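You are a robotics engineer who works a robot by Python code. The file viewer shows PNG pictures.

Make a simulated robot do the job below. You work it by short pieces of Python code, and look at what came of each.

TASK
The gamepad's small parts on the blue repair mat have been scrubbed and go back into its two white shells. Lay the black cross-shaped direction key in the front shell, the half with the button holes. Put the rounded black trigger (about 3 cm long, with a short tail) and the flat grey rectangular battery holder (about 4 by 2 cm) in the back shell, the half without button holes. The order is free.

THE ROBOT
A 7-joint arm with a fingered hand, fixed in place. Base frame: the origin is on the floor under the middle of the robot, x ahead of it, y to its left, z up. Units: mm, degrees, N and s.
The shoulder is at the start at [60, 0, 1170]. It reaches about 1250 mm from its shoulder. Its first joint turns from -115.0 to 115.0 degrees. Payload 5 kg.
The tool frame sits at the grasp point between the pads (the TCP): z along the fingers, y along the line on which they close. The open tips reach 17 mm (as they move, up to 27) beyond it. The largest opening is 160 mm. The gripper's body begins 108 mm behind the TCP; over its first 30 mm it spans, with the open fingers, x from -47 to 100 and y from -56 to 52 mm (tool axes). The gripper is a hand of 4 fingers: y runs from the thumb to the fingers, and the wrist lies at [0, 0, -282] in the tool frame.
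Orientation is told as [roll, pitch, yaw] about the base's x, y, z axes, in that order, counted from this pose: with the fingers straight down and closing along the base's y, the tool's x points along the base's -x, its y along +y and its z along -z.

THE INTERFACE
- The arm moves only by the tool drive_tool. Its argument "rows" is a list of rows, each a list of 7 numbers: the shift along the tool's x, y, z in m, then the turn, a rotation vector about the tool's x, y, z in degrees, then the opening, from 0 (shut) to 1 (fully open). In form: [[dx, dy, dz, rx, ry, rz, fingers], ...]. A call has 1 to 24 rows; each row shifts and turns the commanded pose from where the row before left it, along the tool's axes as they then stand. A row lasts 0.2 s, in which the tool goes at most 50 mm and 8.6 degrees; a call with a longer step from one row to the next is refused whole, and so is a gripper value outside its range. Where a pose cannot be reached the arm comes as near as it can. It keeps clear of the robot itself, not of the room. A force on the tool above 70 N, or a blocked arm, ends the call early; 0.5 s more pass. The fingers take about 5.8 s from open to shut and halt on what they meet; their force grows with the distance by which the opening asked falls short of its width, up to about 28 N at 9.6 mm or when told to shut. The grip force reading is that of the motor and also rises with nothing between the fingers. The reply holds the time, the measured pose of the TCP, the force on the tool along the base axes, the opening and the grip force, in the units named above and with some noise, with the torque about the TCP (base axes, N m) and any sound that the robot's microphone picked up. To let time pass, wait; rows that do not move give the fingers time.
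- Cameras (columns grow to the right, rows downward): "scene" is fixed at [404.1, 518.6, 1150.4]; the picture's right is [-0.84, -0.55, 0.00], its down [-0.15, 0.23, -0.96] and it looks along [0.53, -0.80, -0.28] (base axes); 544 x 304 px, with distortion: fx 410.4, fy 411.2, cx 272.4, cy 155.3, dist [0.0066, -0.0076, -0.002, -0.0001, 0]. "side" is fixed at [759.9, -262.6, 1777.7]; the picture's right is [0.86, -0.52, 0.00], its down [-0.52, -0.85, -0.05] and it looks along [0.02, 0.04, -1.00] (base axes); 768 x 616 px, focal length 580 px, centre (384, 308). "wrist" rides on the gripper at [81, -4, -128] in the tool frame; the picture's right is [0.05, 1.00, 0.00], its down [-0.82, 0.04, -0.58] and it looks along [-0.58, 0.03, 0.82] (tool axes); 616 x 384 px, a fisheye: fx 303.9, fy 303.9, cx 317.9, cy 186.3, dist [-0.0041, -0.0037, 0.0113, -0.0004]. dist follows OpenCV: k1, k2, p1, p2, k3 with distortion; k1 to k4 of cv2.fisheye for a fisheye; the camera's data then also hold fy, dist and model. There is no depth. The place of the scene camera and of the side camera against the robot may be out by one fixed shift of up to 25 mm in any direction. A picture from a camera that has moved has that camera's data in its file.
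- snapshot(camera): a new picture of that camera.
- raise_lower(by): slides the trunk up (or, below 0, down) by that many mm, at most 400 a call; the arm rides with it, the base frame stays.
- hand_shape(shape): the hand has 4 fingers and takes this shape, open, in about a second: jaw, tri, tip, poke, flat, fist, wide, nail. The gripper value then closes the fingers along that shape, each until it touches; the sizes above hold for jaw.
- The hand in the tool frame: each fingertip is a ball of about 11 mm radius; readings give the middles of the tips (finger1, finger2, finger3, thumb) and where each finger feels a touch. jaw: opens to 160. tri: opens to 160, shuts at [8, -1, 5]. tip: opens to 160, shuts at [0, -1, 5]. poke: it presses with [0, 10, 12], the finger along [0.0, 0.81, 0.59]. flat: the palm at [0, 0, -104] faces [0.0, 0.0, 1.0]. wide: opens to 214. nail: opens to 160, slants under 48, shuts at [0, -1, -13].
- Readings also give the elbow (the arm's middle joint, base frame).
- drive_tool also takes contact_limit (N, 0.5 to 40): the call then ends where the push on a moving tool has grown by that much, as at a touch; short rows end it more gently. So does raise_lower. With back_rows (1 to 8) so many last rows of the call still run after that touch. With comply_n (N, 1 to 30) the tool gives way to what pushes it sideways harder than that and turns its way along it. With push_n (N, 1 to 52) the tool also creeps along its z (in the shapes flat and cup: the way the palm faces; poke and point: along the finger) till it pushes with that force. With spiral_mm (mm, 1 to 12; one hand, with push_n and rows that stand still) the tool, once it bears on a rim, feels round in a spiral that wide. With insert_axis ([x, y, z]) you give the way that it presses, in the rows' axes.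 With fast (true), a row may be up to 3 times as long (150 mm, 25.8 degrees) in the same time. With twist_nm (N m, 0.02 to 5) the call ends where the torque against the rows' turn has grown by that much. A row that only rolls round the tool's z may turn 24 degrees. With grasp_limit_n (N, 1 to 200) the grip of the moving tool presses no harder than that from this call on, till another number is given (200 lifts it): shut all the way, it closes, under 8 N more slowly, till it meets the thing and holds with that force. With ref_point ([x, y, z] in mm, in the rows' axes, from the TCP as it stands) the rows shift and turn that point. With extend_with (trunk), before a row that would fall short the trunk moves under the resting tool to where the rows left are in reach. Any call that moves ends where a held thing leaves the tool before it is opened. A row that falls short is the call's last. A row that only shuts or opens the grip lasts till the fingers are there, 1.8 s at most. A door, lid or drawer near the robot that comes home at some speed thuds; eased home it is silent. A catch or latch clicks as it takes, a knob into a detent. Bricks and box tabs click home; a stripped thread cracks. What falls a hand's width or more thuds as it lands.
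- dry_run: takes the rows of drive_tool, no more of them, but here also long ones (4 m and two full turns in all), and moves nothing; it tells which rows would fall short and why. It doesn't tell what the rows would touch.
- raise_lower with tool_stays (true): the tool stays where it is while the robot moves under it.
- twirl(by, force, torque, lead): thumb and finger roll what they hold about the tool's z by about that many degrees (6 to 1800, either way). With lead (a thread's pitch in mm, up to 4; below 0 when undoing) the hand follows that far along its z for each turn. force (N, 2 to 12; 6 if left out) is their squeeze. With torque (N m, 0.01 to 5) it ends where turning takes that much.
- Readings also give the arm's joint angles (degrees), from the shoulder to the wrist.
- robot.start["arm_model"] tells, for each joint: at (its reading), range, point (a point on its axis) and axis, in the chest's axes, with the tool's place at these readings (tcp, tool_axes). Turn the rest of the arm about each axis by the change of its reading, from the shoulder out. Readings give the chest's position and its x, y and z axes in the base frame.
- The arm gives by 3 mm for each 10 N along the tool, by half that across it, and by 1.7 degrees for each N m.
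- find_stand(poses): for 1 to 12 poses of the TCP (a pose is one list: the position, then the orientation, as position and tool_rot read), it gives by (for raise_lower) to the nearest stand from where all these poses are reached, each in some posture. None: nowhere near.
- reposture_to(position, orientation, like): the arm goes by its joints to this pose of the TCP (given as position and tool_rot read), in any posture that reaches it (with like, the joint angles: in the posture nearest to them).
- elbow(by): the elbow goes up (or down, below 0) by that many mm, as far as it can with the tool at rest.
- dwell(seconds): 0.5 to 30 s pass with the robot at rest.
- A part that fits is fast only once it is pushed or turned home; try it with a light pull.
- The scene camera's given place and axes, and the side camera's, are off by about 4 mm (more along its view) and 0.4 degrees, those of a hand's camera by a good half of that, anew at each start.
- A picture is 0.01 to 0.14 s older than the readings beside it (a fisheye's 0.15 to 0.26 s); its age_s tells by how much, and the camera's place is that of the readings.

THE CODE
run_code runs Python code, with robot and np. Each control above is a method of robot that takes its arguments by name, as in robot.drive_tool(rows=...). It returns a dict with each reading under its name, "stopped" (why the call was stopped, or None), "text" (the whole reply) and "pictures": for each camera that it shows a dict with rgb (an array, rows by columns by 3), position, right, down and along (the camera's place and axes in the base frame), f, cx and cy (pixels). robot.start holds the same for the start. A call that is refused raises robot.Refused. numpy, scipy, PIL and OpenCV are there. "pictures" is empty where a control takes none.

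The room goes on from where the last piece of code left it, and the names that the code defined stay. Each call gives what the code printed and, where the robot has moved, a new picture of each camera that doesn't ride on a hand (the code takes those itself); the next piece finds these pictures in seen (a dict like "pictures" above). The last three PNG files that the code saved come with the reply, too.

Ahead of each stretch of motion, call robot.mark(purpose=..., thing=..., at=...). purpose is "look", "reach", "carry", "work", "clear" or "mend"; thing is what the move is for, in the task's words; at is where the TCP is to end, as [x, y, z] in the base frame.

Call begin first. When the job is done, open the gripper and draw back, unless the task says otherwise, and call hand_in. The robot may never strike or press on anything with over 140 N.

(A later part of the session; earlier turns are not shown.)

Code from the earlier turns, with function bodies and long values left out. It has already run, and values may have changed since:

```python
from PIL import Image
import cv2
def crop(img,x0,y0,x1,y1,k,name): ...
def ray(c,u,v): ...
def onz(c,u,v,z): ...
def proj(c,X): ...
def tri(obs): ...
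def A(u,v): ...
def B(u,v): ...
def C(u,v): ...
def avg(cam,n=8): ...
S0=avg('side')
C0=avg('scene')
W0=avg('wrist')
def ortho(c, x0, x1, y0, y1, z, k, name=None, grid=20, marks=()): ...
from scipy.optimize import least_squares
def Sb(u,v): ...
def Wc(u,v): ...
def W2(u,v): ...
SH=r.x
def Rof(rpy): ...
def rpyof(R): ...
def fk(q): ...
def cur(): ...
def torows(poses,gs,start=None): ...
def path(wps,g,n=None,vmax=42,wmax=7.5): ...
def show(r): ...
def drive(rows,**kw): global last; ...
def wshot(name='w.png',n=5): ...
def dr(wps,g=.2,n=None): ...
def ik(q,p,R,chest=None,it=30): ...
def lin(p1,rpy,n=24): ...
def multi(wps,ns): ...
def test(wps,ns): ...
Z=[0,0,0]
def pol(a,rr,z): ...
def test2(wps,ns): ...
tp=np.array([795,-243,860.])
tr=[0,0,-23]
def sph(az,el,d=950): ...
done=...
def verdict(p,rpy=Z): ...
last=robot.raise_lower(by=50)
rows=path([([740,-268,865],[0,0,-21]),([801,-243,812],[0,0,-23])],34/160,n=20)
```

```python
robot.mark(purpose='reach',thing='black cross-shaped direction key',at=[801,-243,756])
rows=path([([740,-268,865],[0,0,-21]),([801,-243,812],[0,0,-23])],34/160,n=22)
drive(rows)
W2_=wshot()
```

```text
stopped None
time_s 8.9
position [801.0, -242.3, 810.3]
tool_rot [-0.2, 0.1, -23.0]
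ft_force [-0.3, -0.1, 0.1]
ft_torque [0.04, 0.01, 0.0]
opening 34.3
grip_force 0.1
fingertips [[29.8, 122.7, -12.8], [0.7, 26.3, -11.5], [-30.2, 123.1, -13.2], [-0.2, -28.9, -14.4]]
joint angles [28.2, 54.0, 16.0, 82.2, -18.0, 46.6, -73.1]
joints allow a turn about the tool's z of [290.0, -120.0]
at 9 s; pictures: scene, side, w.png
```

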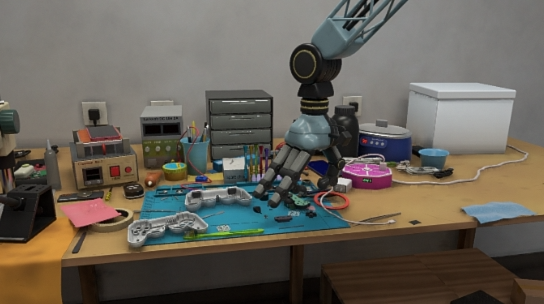

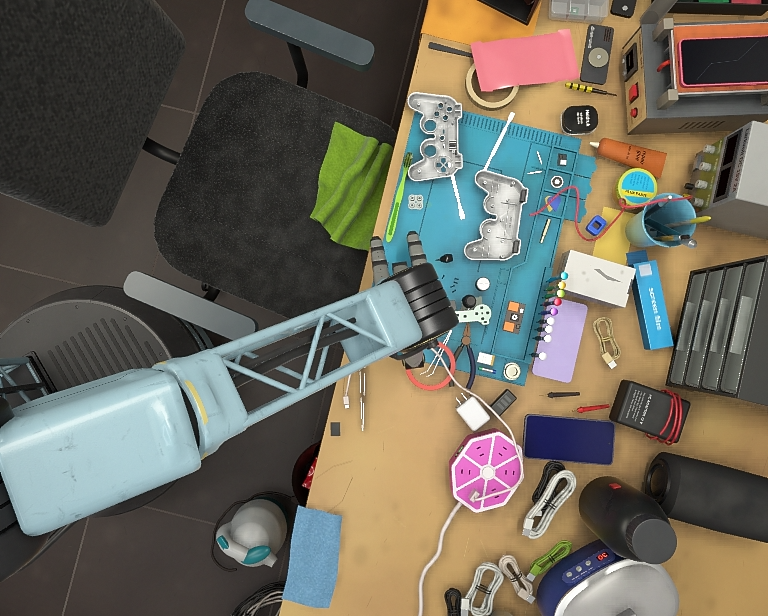

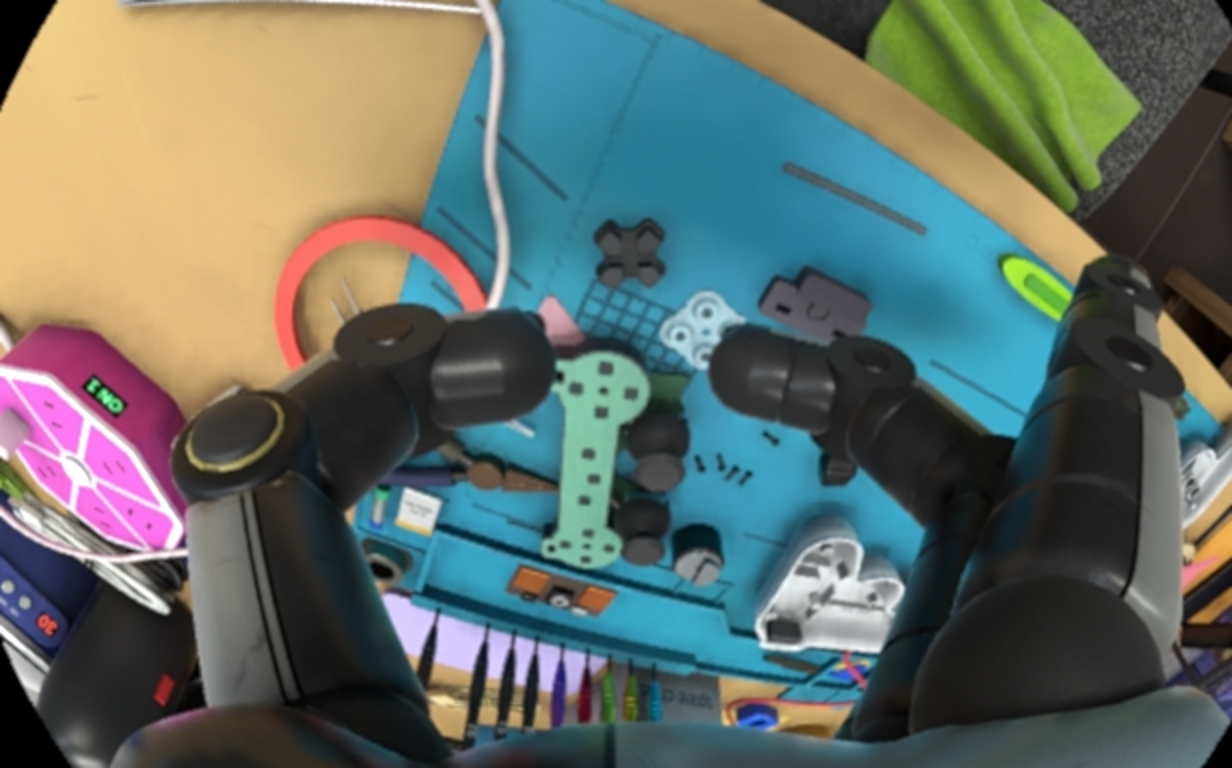

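```python
def toolpt(W,u,v,x,pose=None):
    p,R=pose or cur();o,d=ray(W,u,v);o=R.T@(o-p);d=R.T@d;return o+d*(x-o[0])/d[0]
pose2=cur()
for n,uv,x in [('thumb dip',(390,335),14),('thumb pip',(232,428),16),('fing dip',(873,360),14),('thumb tip',(555,365),0),('fing tip',(710,365),0),('spare dip',(1122,283),44),('spare pip',(1132,357),44)]:
    print(n,toolpt(W2_,*W2(*uv),x))
def shifted(c,s=None):
    c=dict(c);c['position']=c['position']+(SH if s is None else s);return c
a=ortho(W2_,760,900,-300,-160,752,6,grid=10);b=ortho(shifted(S0),760,900,-300,-160,752,6,grid=10)
Image.fromarray(np.hstack([a,b])).save('a.png')
g=lambda im,gm=.6:np.clip((im/255.)**gm*255,0,255).astype(np.uint8)
crop(g(W2_['rgb']),270,70,470,260,6,'b.png')
C2=avg('scene');crop(g(C2['rgb']),240,100,370,235,8,'c.png')
```

```text
thumb dip [ 14.  -54.7 -25. ]
thumb pip [ 16.  -74.5 -60.2]
fing dip [ 14.   48.3 -26.8]
thumb tip [  0.  -20.5 -13.6]
fing tip [  0.   15.8 -10.9]
spare dip [ 44.   99.2 -37.3]
spare pip [ 44.   74.1 -67.9]
at 9 s; pictures: a.png, b.png, c.png
```

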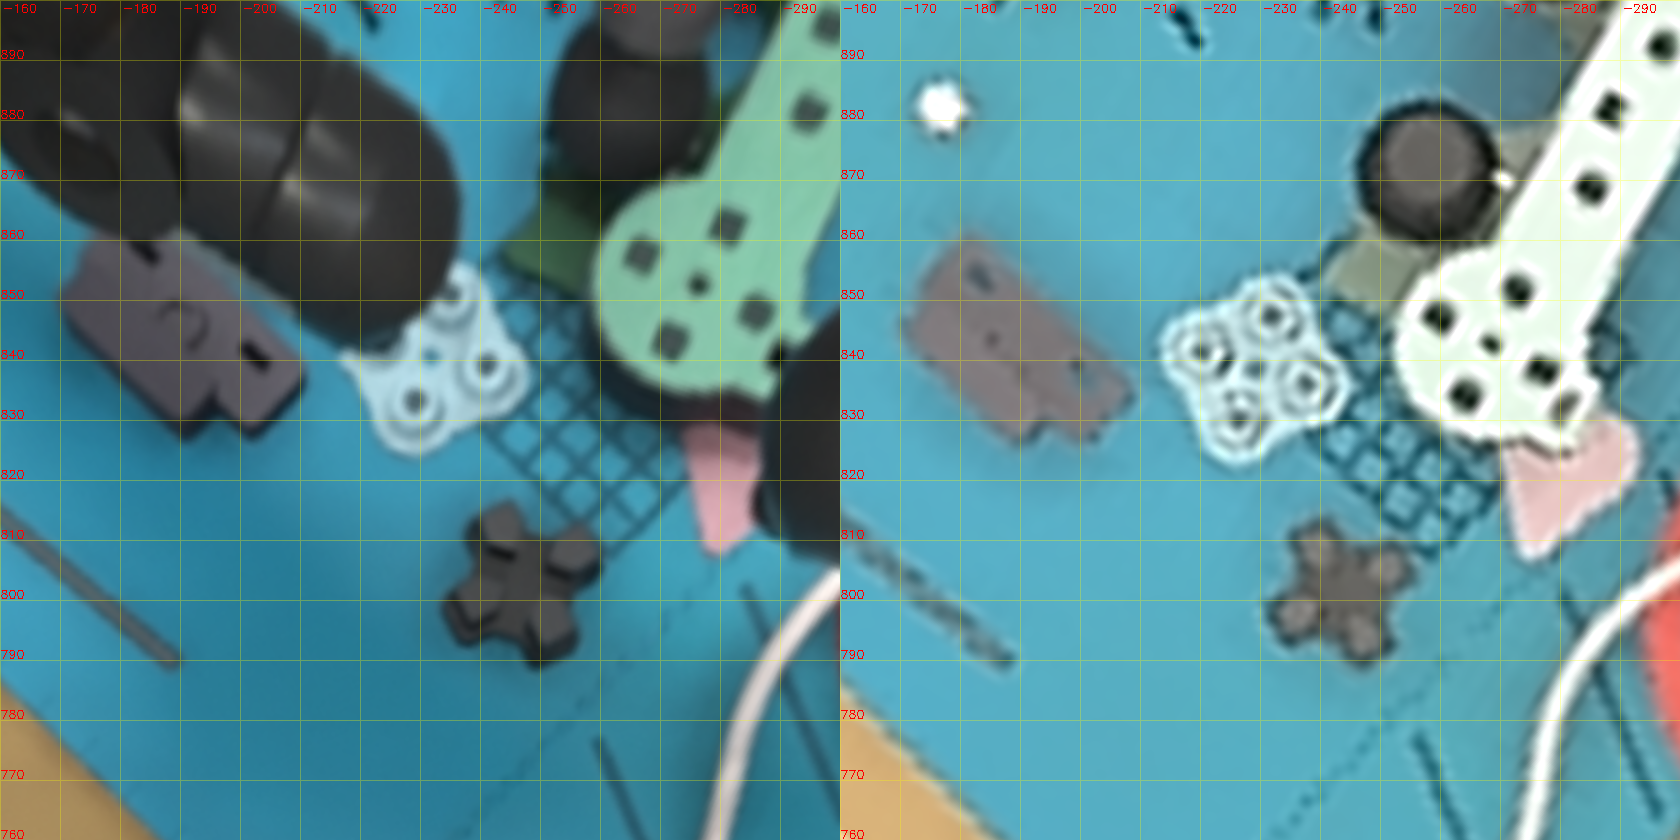

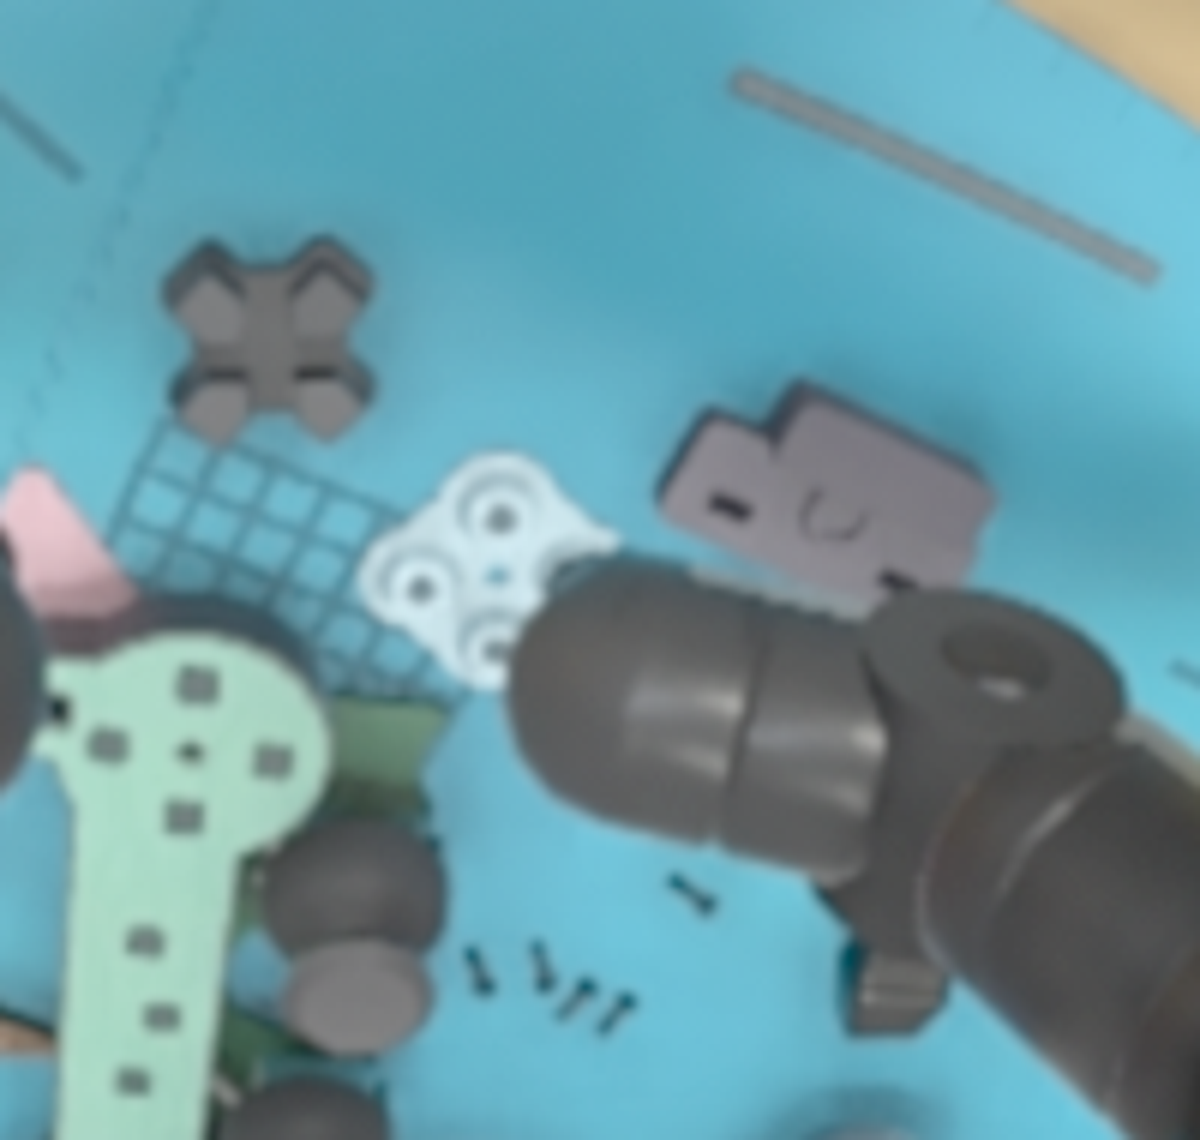

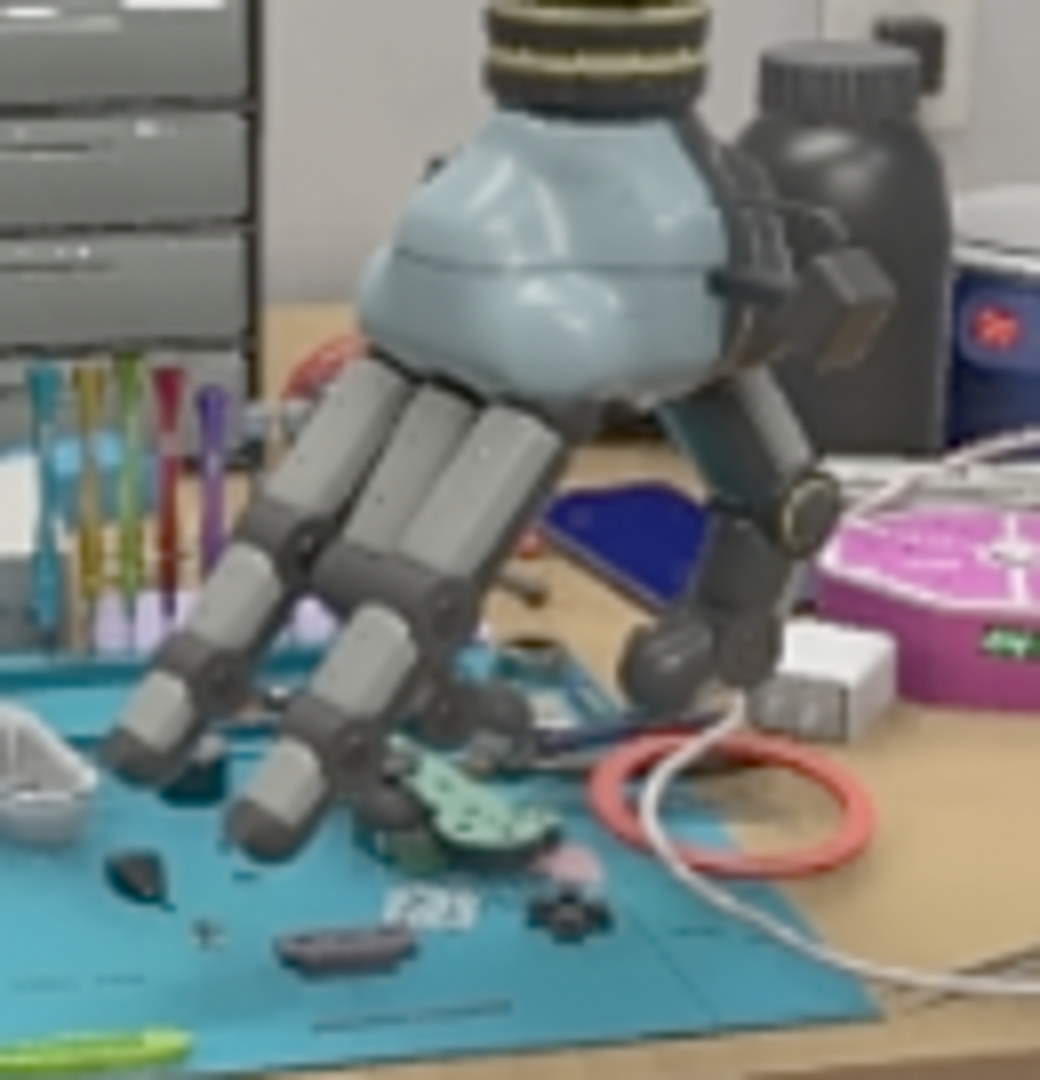

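```python
def orthoraw(c,x0,x1,y0,y1,z,k):
    xs=x1-(np.arange(int((x1-x0)*k))+.5)/k; ys=y1-(np.arange(int((y1-y0)*k))+.5)/k
    X,Y=np.meshgrid(xs,ys,indexing='ij')
    uv=proj(c,np.stack([X.ravel(),Y.ravel(),np.full(X.size,z)],1)).reshape(X.shape+(2,)).astype(np.float32)
    return cv2.remap(c['rgb'],uv[...,0],uv[...,1],cv2.INTER_CUBIC)
def hp(im):
    a=im.astype(np.float32);return cv2.GaussianBlur(a,(0,0),3)-cv2.GaussianBlur(a,(0,0),14)
def match(Wc_,x,y,z,h=12,m=10,k=4,S=None):
    T=hp(orthoraw(S or shifted(S0),x-h-m,x+h+m,y-h-m,y+h+m,z,k))[m*k:-m*k,m*k:-m*k];I=hp(orthoraw(Wc_,x-h-m,x+h+m,y-h-m,y+h+m,z,k))
    res=cv2.matchTemplate(I,T,cv2.TM_CCOEFF_NORMED);_,sc,_,loc=cv2.minMaxLoc(res)
    X=[x-(loc[1]/k-m),y-(loc[0]/k-m),z];return proj(Wc_,X)[0],proj(S or shifted(S0),[x,y,z])[0],sc,np.array(X)-[x,y,z]
F=[]
for x,y in [(790,-188),(824,-146),(777,-256),(744,-271),(823,-248),(895,-218),(903,-240),(768,-296)]:
    uw,us,sc,d=match(W2_,x,y,752,h=9);print(x,y,round(sc,2),d)
    if sc>.6:F.append((uw,us))
def res(v):
    S=shifted(S0,np.array([v[0],v[1],v[2]-757.5]))
    return np.concatenate([(onz(S,*us,v[2])-onz(W2_,*uw,v[2]))[:2] for uw,us in F])
o=least_squares(res,[-6,10,752],loss='soft_l1');print(o.x,o.fun.reshape(-1,2))
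Wb=lambda u,v:(W2_,270+(u+.5)/6-.5,70+(v+.5)/6-.5)
print('line end',tri([Wb(733,79),(W0,*Wc(872,656))]),tri([Wb(1160,275),(W0,*Wc(961,722))]))
print('screw',tri([Wb(693,893),(W0,*Wc(710,851))]))
crop(g(C0['rgb'],.8),120,180,260,255,10,'c.png')
crop(g(W2_['rgb'],.9),365,245,465,340,10,'b.png')
```

```text
790 -188 0.85 [ 0.  -1.5  0. ]
824 -146 0.9 [1.2 0.  0. ]
777 -256 0.91 [-0.5 -3.2  0. ]
744 -271 0.97 [-1.8 -4.   0. ]
823 -248 0.81 [ 1.2 -3.   0. ]
895 -218 0.71 [ 4.  -2.5  0. ]
903 -240 0.86 [ 4.2 -3.   0. ]
768 -296 0.72 [-0.2 -4.8  0. ]
[ -8.    8.6 758.2] [[ 0.1  0.3]
 [ 0.1  0.2]
 [ 0.2 -0.3]
 [ 0.3 -0. ]
 [ 0.  -0.3]
 [-0.2  0.2]
 [-0.2  0. ]
 [-0.3 -0.1]]
line end (array([ 788.3, -188.9,  753.2]), [0.9864623324395219, 0.9864623324394126]) (array([ 825.2, -144. ,  753.8]), [1.2032702846786698, 1.2032702846785996])
screw (array([ 890.4, -219.3,  759.7]), [1.3355633887168457, 1.3355633887170701])
at 9 s; pictures: c.png, b.png
```

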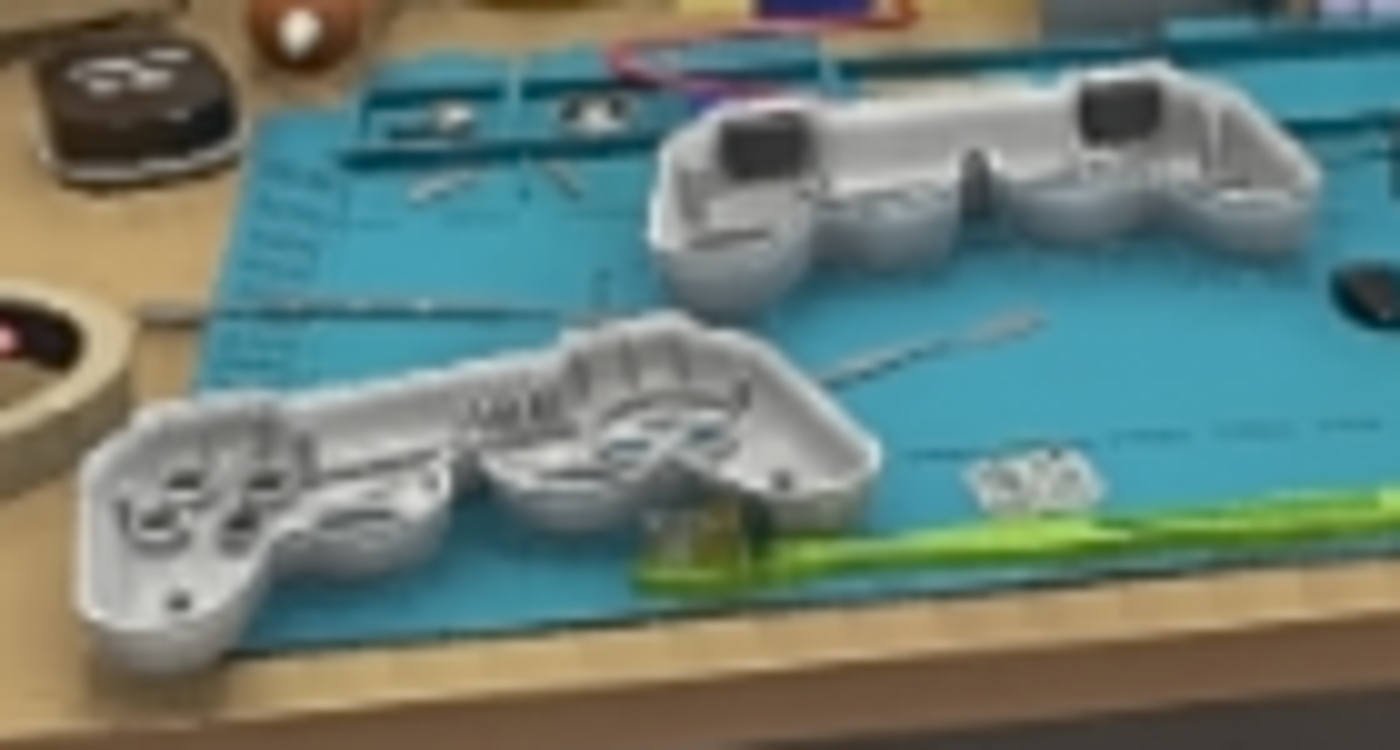

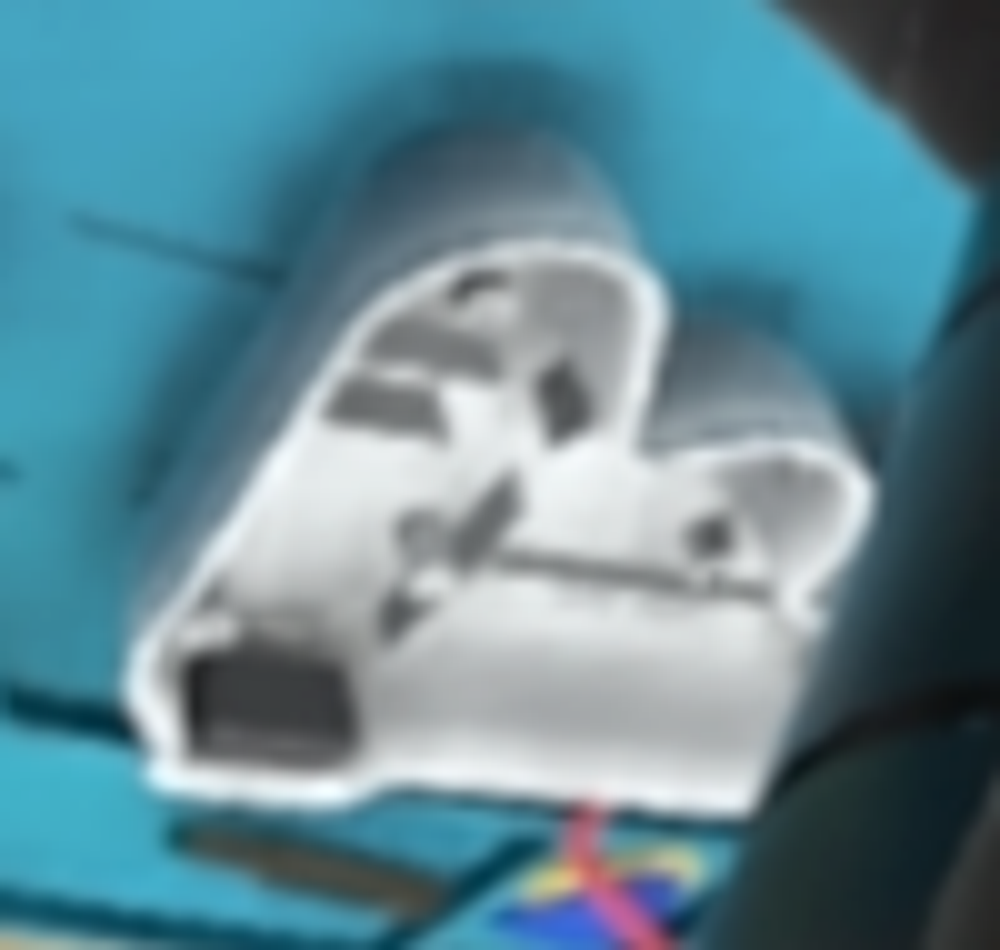

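```python
SH=np.array([-8,8.6,.7]);ZM=758.2
Ss=shifted(S0);Cs=shifted(C0)
Cc=lambda u,v:(Cs,235+(u+.5)/12-.5,180+(v+.5)/12-.5)
Cd=lambda u,v:(Cs,120+(u+.5)/10-.5,180+(v+.5)/10-.5)
Sa=lambda u,v:(Ss,395+(u+.5)/6-.5,85+(v+.5)/6-.5)
Bs=lambda u,v:(Ss,*B(u,v)[1:])
print('line',tri([Bs(27,528),Cc(828,547)]),tri([Bs(70,243),Cc(527,583)]))
# rim contours from the side picture
gray=S0['rgb'].min(2);sat=S0['rgb'].max(2).astype(int)-gray
big=cv2.resize(S0['rgb'],None,fx=4,fy=4,interpolation=cv2.INTER_CUBIC)
m=((big.max(2).astype(int)-big.min(2)<35)).astype(np.uint8);m=cv2.morphologyEx(m,cv2.MORPH_CLOSE,np.ones((5,5)))
cs,_=cv2.findContours(m[340:1080,1600:2160].copy(),cv2.RETR_EXTERNAL,cv2.CHAIN_APPROX_NONE)
mm=np.zeros_like(m);cv2.drawContours(mm,[c+[1600,340] for c in cs],-1,1,-1)
mm=cv2.morphologyEx(mm,cv2.MORPH_OPEN,cv2.getStructuringElement(cv2.MORPH_ELLIPSE,(25,25)));mm=cv2.erode(mm,np.ones((5,5)))
cs,_=cv2.findContours(mm,cv2.RETR_EXTERNAL,cv2.CHAIN_APPROX_NONE)
rims={}
for n,pt in dict(front=(445*4,135*4),back=(505*4,215*4)).items():
    c=[c for c in cs if cv2.pointPolygonTest(c,pt,False)>0][0][::8,0];rims[n]=(c+.5)/4-.5
def overlay(c,box,k,sets,gm=.8):
    x0,y0,x1,y1=box;im=cv2.resize(g(c['rgb'],gm)[y0:y1,x0:x1],None,fx=k,fy=k,interpolation=cv2.INTER_CUBIC)
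    for X,col in sets:
        for u,v in proj(c,X): cv2.circle(im,(int((u+.5-x0)*k),int((v+.5-y0)*k)),2,col,-1)
    return im
rim3=lambda n,z:np.array([onz(Ss,u,v,z) for u,v in rims[n]])
Image.fromarray(overlay(Cs,(120,180,260,255),10,[(rim3('front',775),(255,0,0)),(rim3('back',780),(255,0,0))])).save('a.png')
cab=[(380,228),(420,219),(470,218),(510,210),(545,201),(580,201),(615,212),(650,237)]
Image.fromarray(overlay(Cs,(265,180,365,235),12,[(np.array([onz(Ss,*Sb(*p)[1:],z) for p in cab]),c) for z,c in [(758,(255,0,0)),(768,(0,255,0))]]+[(np.array([onz(*Bs(*p),z) for p in [(190,440),(215,300),(325,308),(280,502),(218,488)]]),c) for z,c in [(758,(255,0,0)),(768,(0,255,0))]])).save('b.png')
ortho(W2_,750,910,-320,-90,ZM+2,5,'c.png',grid=10,marks=[(821,-120,11),(876,-144,11)]);
```

```text
line (array([ 787. , -190.6,  759.8]), [0.3778903181898543, 0.3778903181897144]) (array([ 823.5, -147.1,  760.6]), [0.030053654681093556, 0.030053654681295065])
at 9 s; pictures: a.png, b.png, c.png
```

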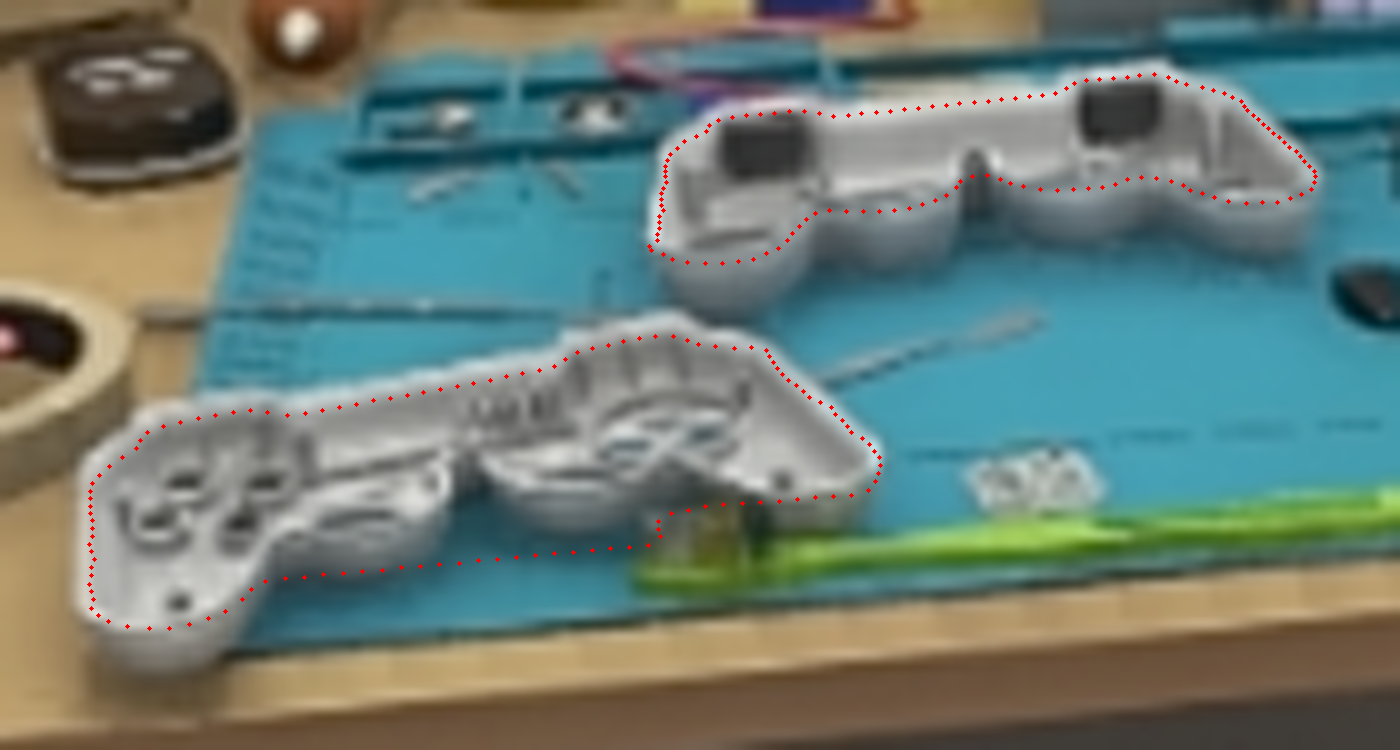

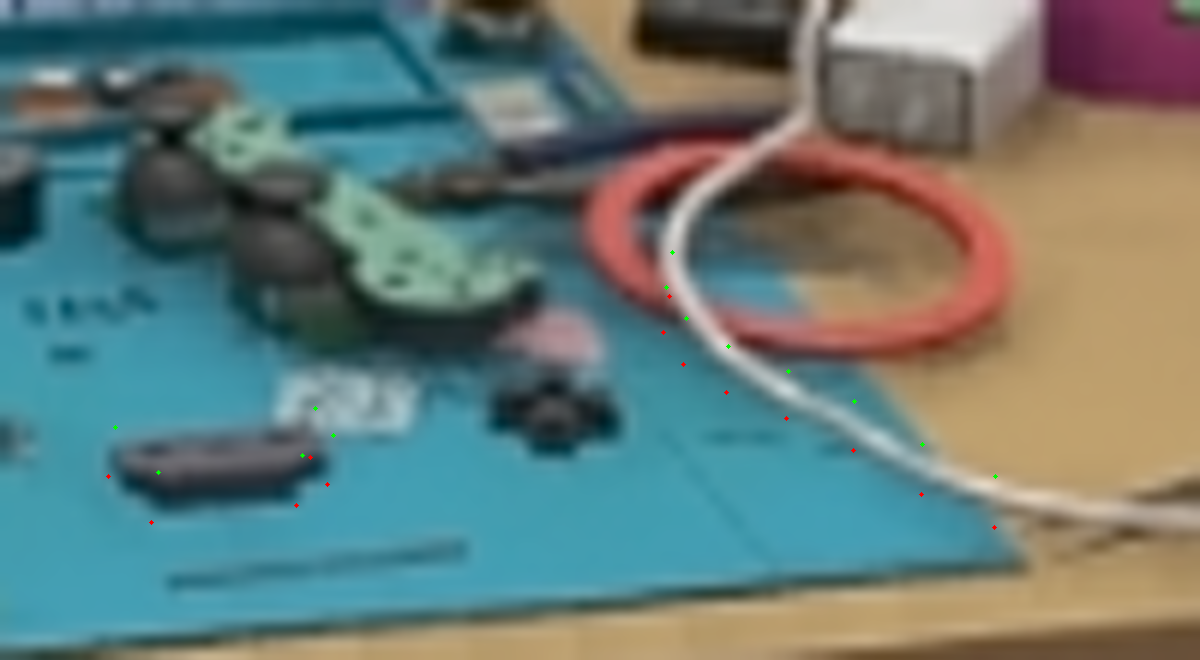

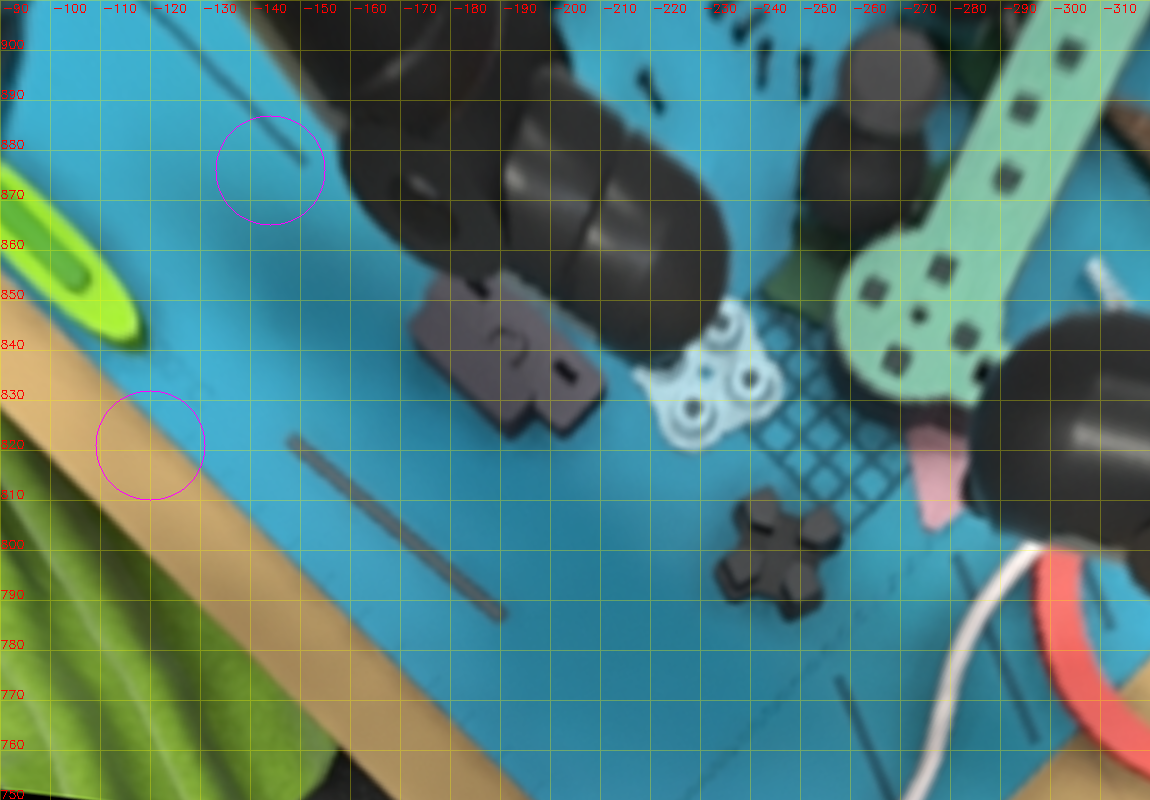

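```python
robot.mark(purpose='reach',thing='black cross-shaped direction key',at=[799,-243,774])
last=robot.hand_shape(shape='tip');show(last)
drive(path([([799,-243,797],[0,0,-23])],28/160,n=24))
W3=wshot();pose3=cur()
C3=avg('scene');crop(g(C3['rgb']),240,100,370,235,8,'c.png')
```

```text
stopped None
time_s 9.8
position [801.1, -242.3, 810.1]
tool_rot [-0.2, 0.1, -23.0]
ft_force [-0.2, 0.4, 0.3]
ft_torque [-0.01, 0.03, -0.03]
opening 157.6
grip_force 0.1
fingertips [[29.8, 122.7, -12.8], [0.5, 86.4, 6.6], [-30.2, 123.1, -13.2], [0.0, -91.4, 4.7]]
joint angles [28.2, 54.0, 16.0, 82.2, -18.0, 46.5, -73.1]
stopped None
time_s 17.6
position [799.0, -243.8, 798.1]
tool_rot [-0.2, 0.1, -23.0]
ft_force [0.0, -0.7, 0.5]
ft_torque [-0.02, 0.03, 0.02]
opening 29.3
grip_force 0.0
fingertips [[30.5, 120.5, -12.3], [0.3, 23.4, 5.6], [-29.6, 125.6, -15.0], [0.5, -27.2, 3.7]]
joint angles [28.2, 54.7, 15.8, 82.6, -18.2, 45.4, -73.0]
joints allow a turn about the tool's z of [290.0, -120.0]
at 18 s; pictures: scene, side, w.png, c.png
```

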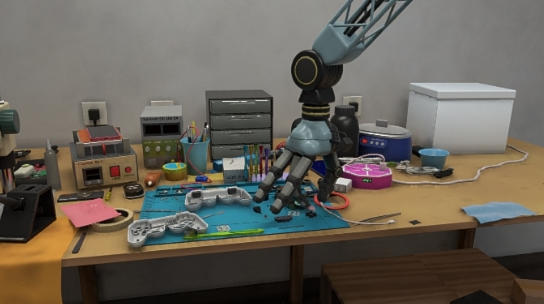

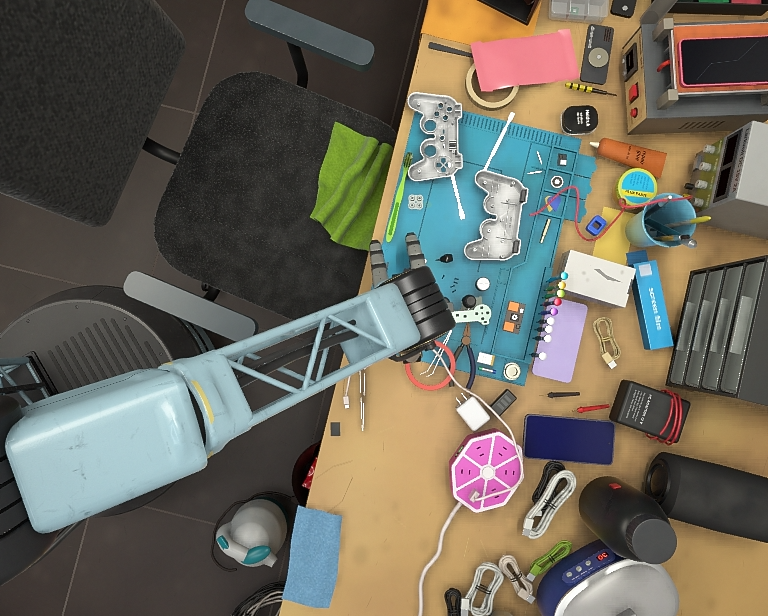

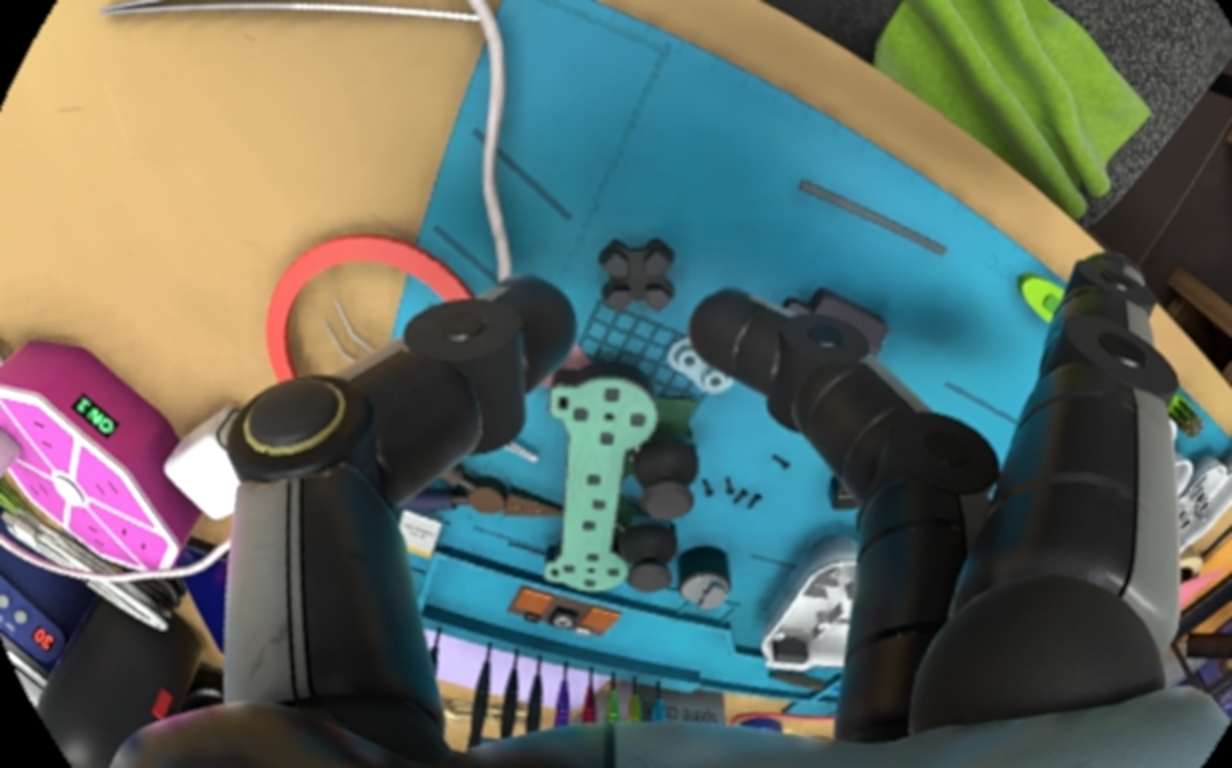

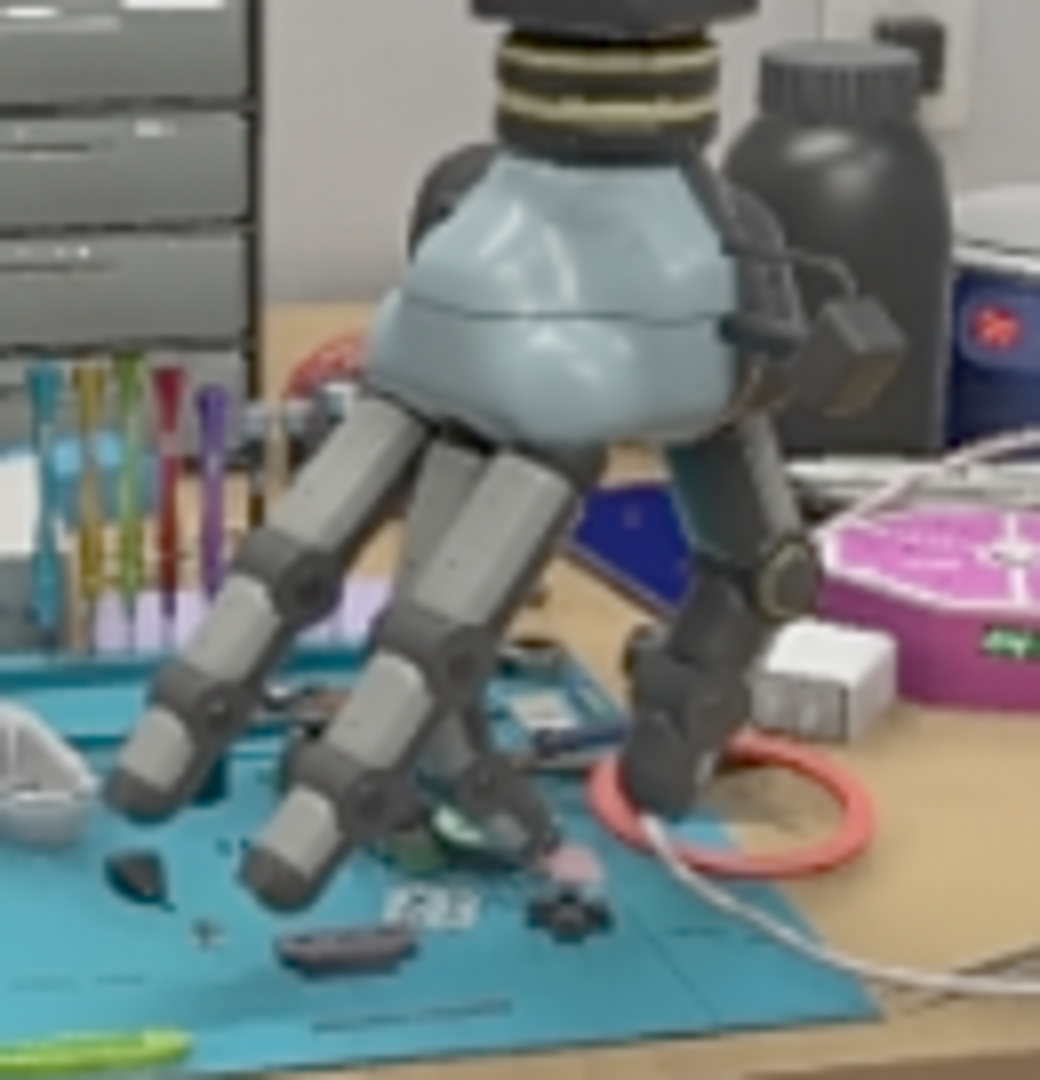

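```python
def tool2base(X,pose=None):
    p,R=pose or cur();return p+np.atleast_2d(X)@R.T
def ball(W,cen,rad=11,n=40):
    d=cen-W['position'];d/=np.linalg.norm(d);a=np.cross(d,[0,0,1]);a/=np.linalg.norm(a);b=np.cross(d,a)
    t=np.linspace(0,2*np.pi,n);return cen+rad*(np.outer(np.cos(t),a)+np.outer(np.sin(t),b))
def cross(x,y,z,ang,L=13,w=4.5):
    P_=[];
    for k in range(4):
        a=np.radians(ang+90*k);u=np.array([np.cos(a),np.sin(a)]);v=np.array([-u[1],u[0]])
        for s in np.linspace(-w,w,5):P_.append([*(np.array([x,y])+L*u+s*v),z])
    return np.array(P_+[[x,y,z]])
tips=tool2base(np.array([[0,24.2,6],[0,-26.7,4]]))
Image.fromarray(overlay(W3,(230,100,400,210),8,[(ball(W3,tips[0]),(255,0,0)),(ball(W3,tips[1]),(255,0,0)),(cross(798,-245,ZM+3.5,22),(0,255,0))],.55)).save('a.png')
for n,uv,x in [('thumb dip',(463,325),12),('fing dip',(826,338),12),('thumb pip',(293,416),14),('fing pip',(945,450),13)]:
    print(n,toolpt(W3,*W2(*uv),x))
```

```text
thumb dip [ 12.  -41.1 -15. ]
fing dip [ 12.   42.  -13.4]
thumb pip [ 14.  -66.1 -52.1]
fing pip [ 13.   56.1 -53.1]
at 18 s; pictures: a.png
```

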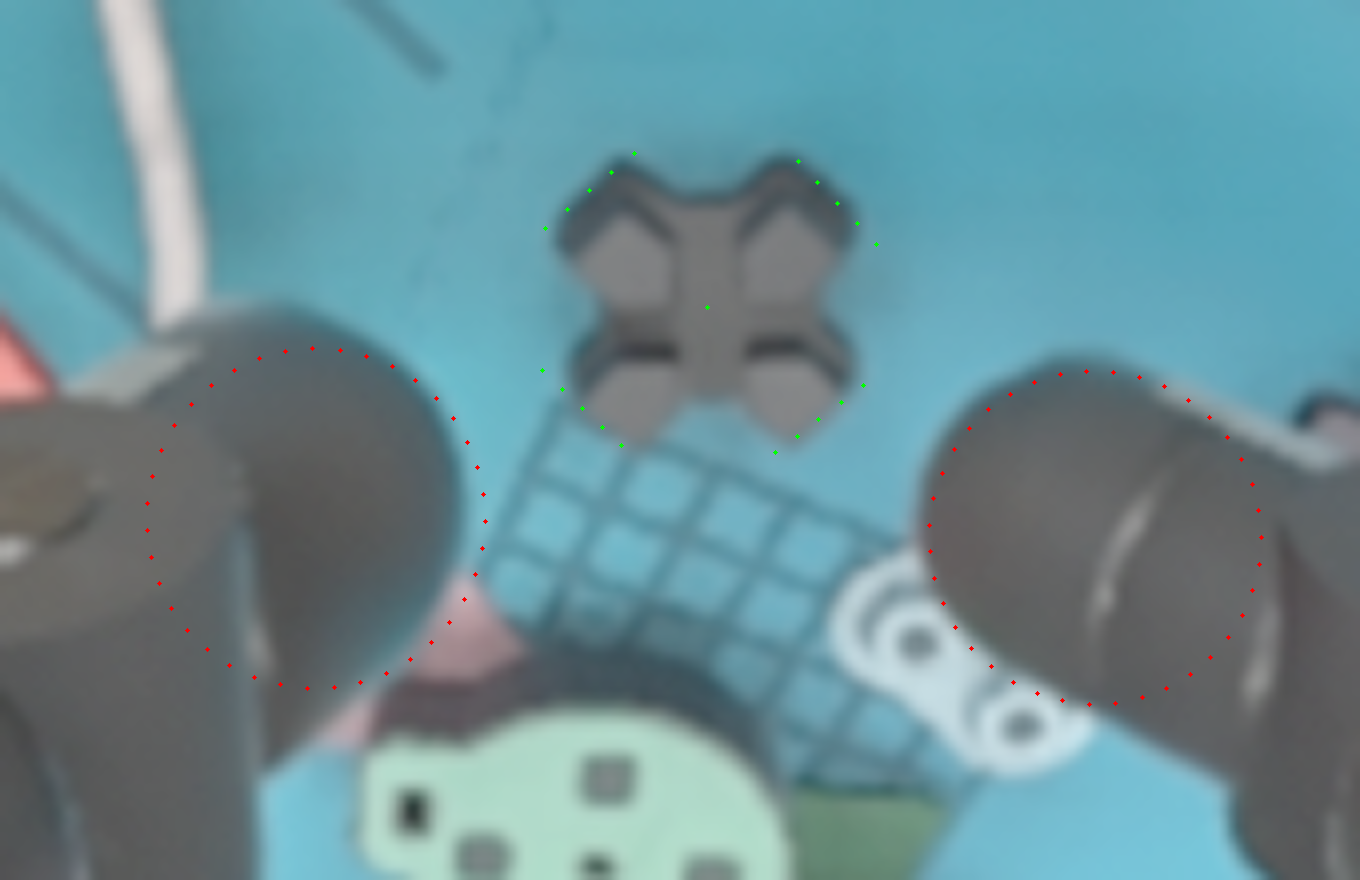

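```python
def down(xy,zs,rpy,g_,**kw):
    R=Rof(rpy) if np.ndim(rpy)==1 else rpy
    return drive(torows([(np.array([*xy,z],float),R) for z in zs],[g_]*len(zs)),**kw)
r=down((799.4,-243.2),[793,788,783,780,778,776.5,775,773.5,772,770.5,769,767.5],[0,0,-23],28/160,contact_limit=2)
print(r['text'])
W4=wshot()
```

```text
stopped stopped in row 11: the force on the tool changed by as much as was asked; the commanded pose now lies on the row's line, as far along as the tool got
time_s 20.3
position [797.7, -243.0, 772.0]
tool_rot [0.3, -0.1, -22.9]
ft_force [0.0, 0.0, 2.8]
ft_torque [-0.04, 0.05, -0.04]
opening 27.3
grip_force 0.1
fingertips [[30.5, 120.5, -12.3], [0.3, 23.4, 5.6], [-29.6, 125.6, -15.0], [0.5, -27.2, 3.7]]
joint angles [28.1, 56.6, 15.4, 82.5, -18.5, 43.3, -72.9]
touch [None, None, None, [2.3, -29.7, 19.2]]
joints allow a turn about the tool's z of [290.0, -120.0]
stopped in row 11 the force on the tool changed by as much as was asked; the commanded pose now lies on the row's line, as far along as the tool got
time_s: 20.3
position: [797.7, -243.0, 772.0]
tool_rot: [0.3, -0.1, -22.9]
ft_force: [0.0, 0.0, 2.8]
ft_torque: [-0.04, 0.05, -0.04]
opening: 27.3
grip_force: 0.1
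shape: tip
fingertips: [[30.5, 120.5, -12.3], [0.3, 23.4, 5.6], [-29.6, 125.6, -15.0], [0.5, -27.2, 3.7]]
touch: [-, -, -, [2.3, -29.7, 19.2]]
joint angles: [28.1, 56.6, 15.4, 82.5, -18.5, 43.3, -72.9]
elbow: [454.0, -195.1, 1361.9]
joints allow a turn about the tool's z of: [290.0, -120.0]
trunk travel left (down, up): [-475.0, 515.0]
chest position: [0.0, -0.5, 1120.4]
chest axes: [[1.0, 0.0, 0.0], [0.0, 1.0, 0.0], [0.0, 0.0, 1.0]]
stopped in row 11: the force on the tool changed by as much as was asked; the commanded pose now lies on the row's line, as far along as the tool got
at 20 s; pictures: scene, side, w.png
```

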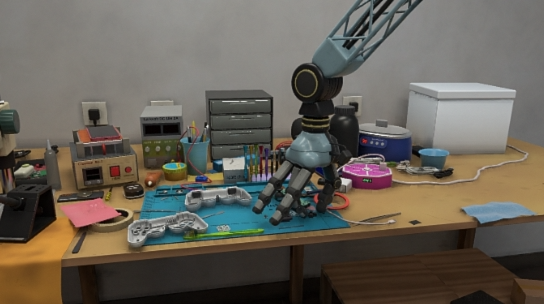

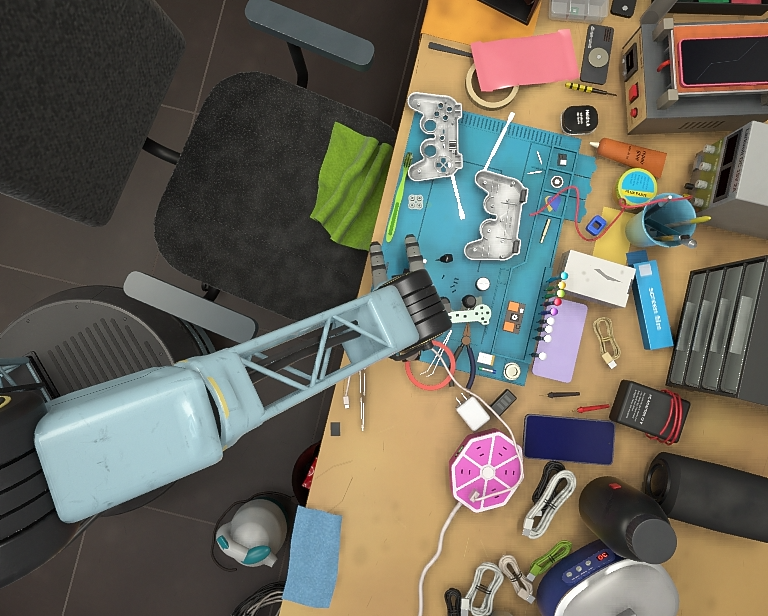

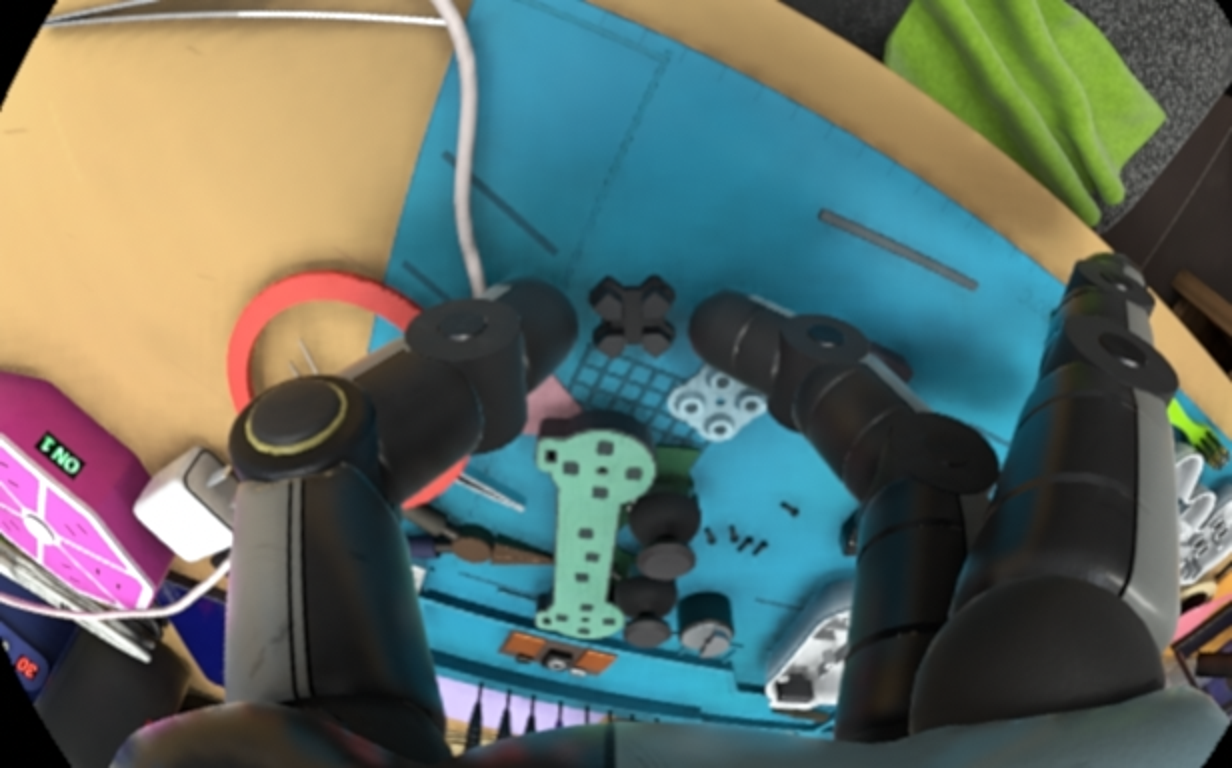

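```python
r=drive([[0,0,0,0,0,0,0]]*3,grasp_limit_n=5,push_n=2)
W5=wshot();crop(g(W5['rgb'],.55),230,100,400,210,8,'a.png')
```

```text
stopped None
time_s 22.3
position [798.7, -243.6, 774.4]
tool_rot [0.4, -0.1, -22.9]
ft_force [0.6, -0.4, 3.9]
ft_torque [-0.01, 0.02, 0.0]
opening 11.1
grip_force 5.0
fingertips [[29.4, 112.2, -5.1], [-0.3, 15.2, 6.2], [-30.3, 106.1, -1.3], [-0.4, -15.7, 2.9]]
joint angles [28.1, 56.5, 15.5, 82.4, -18.4, 43.4, -72.9]
mean force [0.15, -0.14, 2.64]
touch [None, [1.4, 10.7, 14.2], None, [1.8, -11.0, 12.1]]
joints allow a turn about the tool's z of [290.0, -120.0]
at 22 s; pictures: scene, side, w.png, a.png
```

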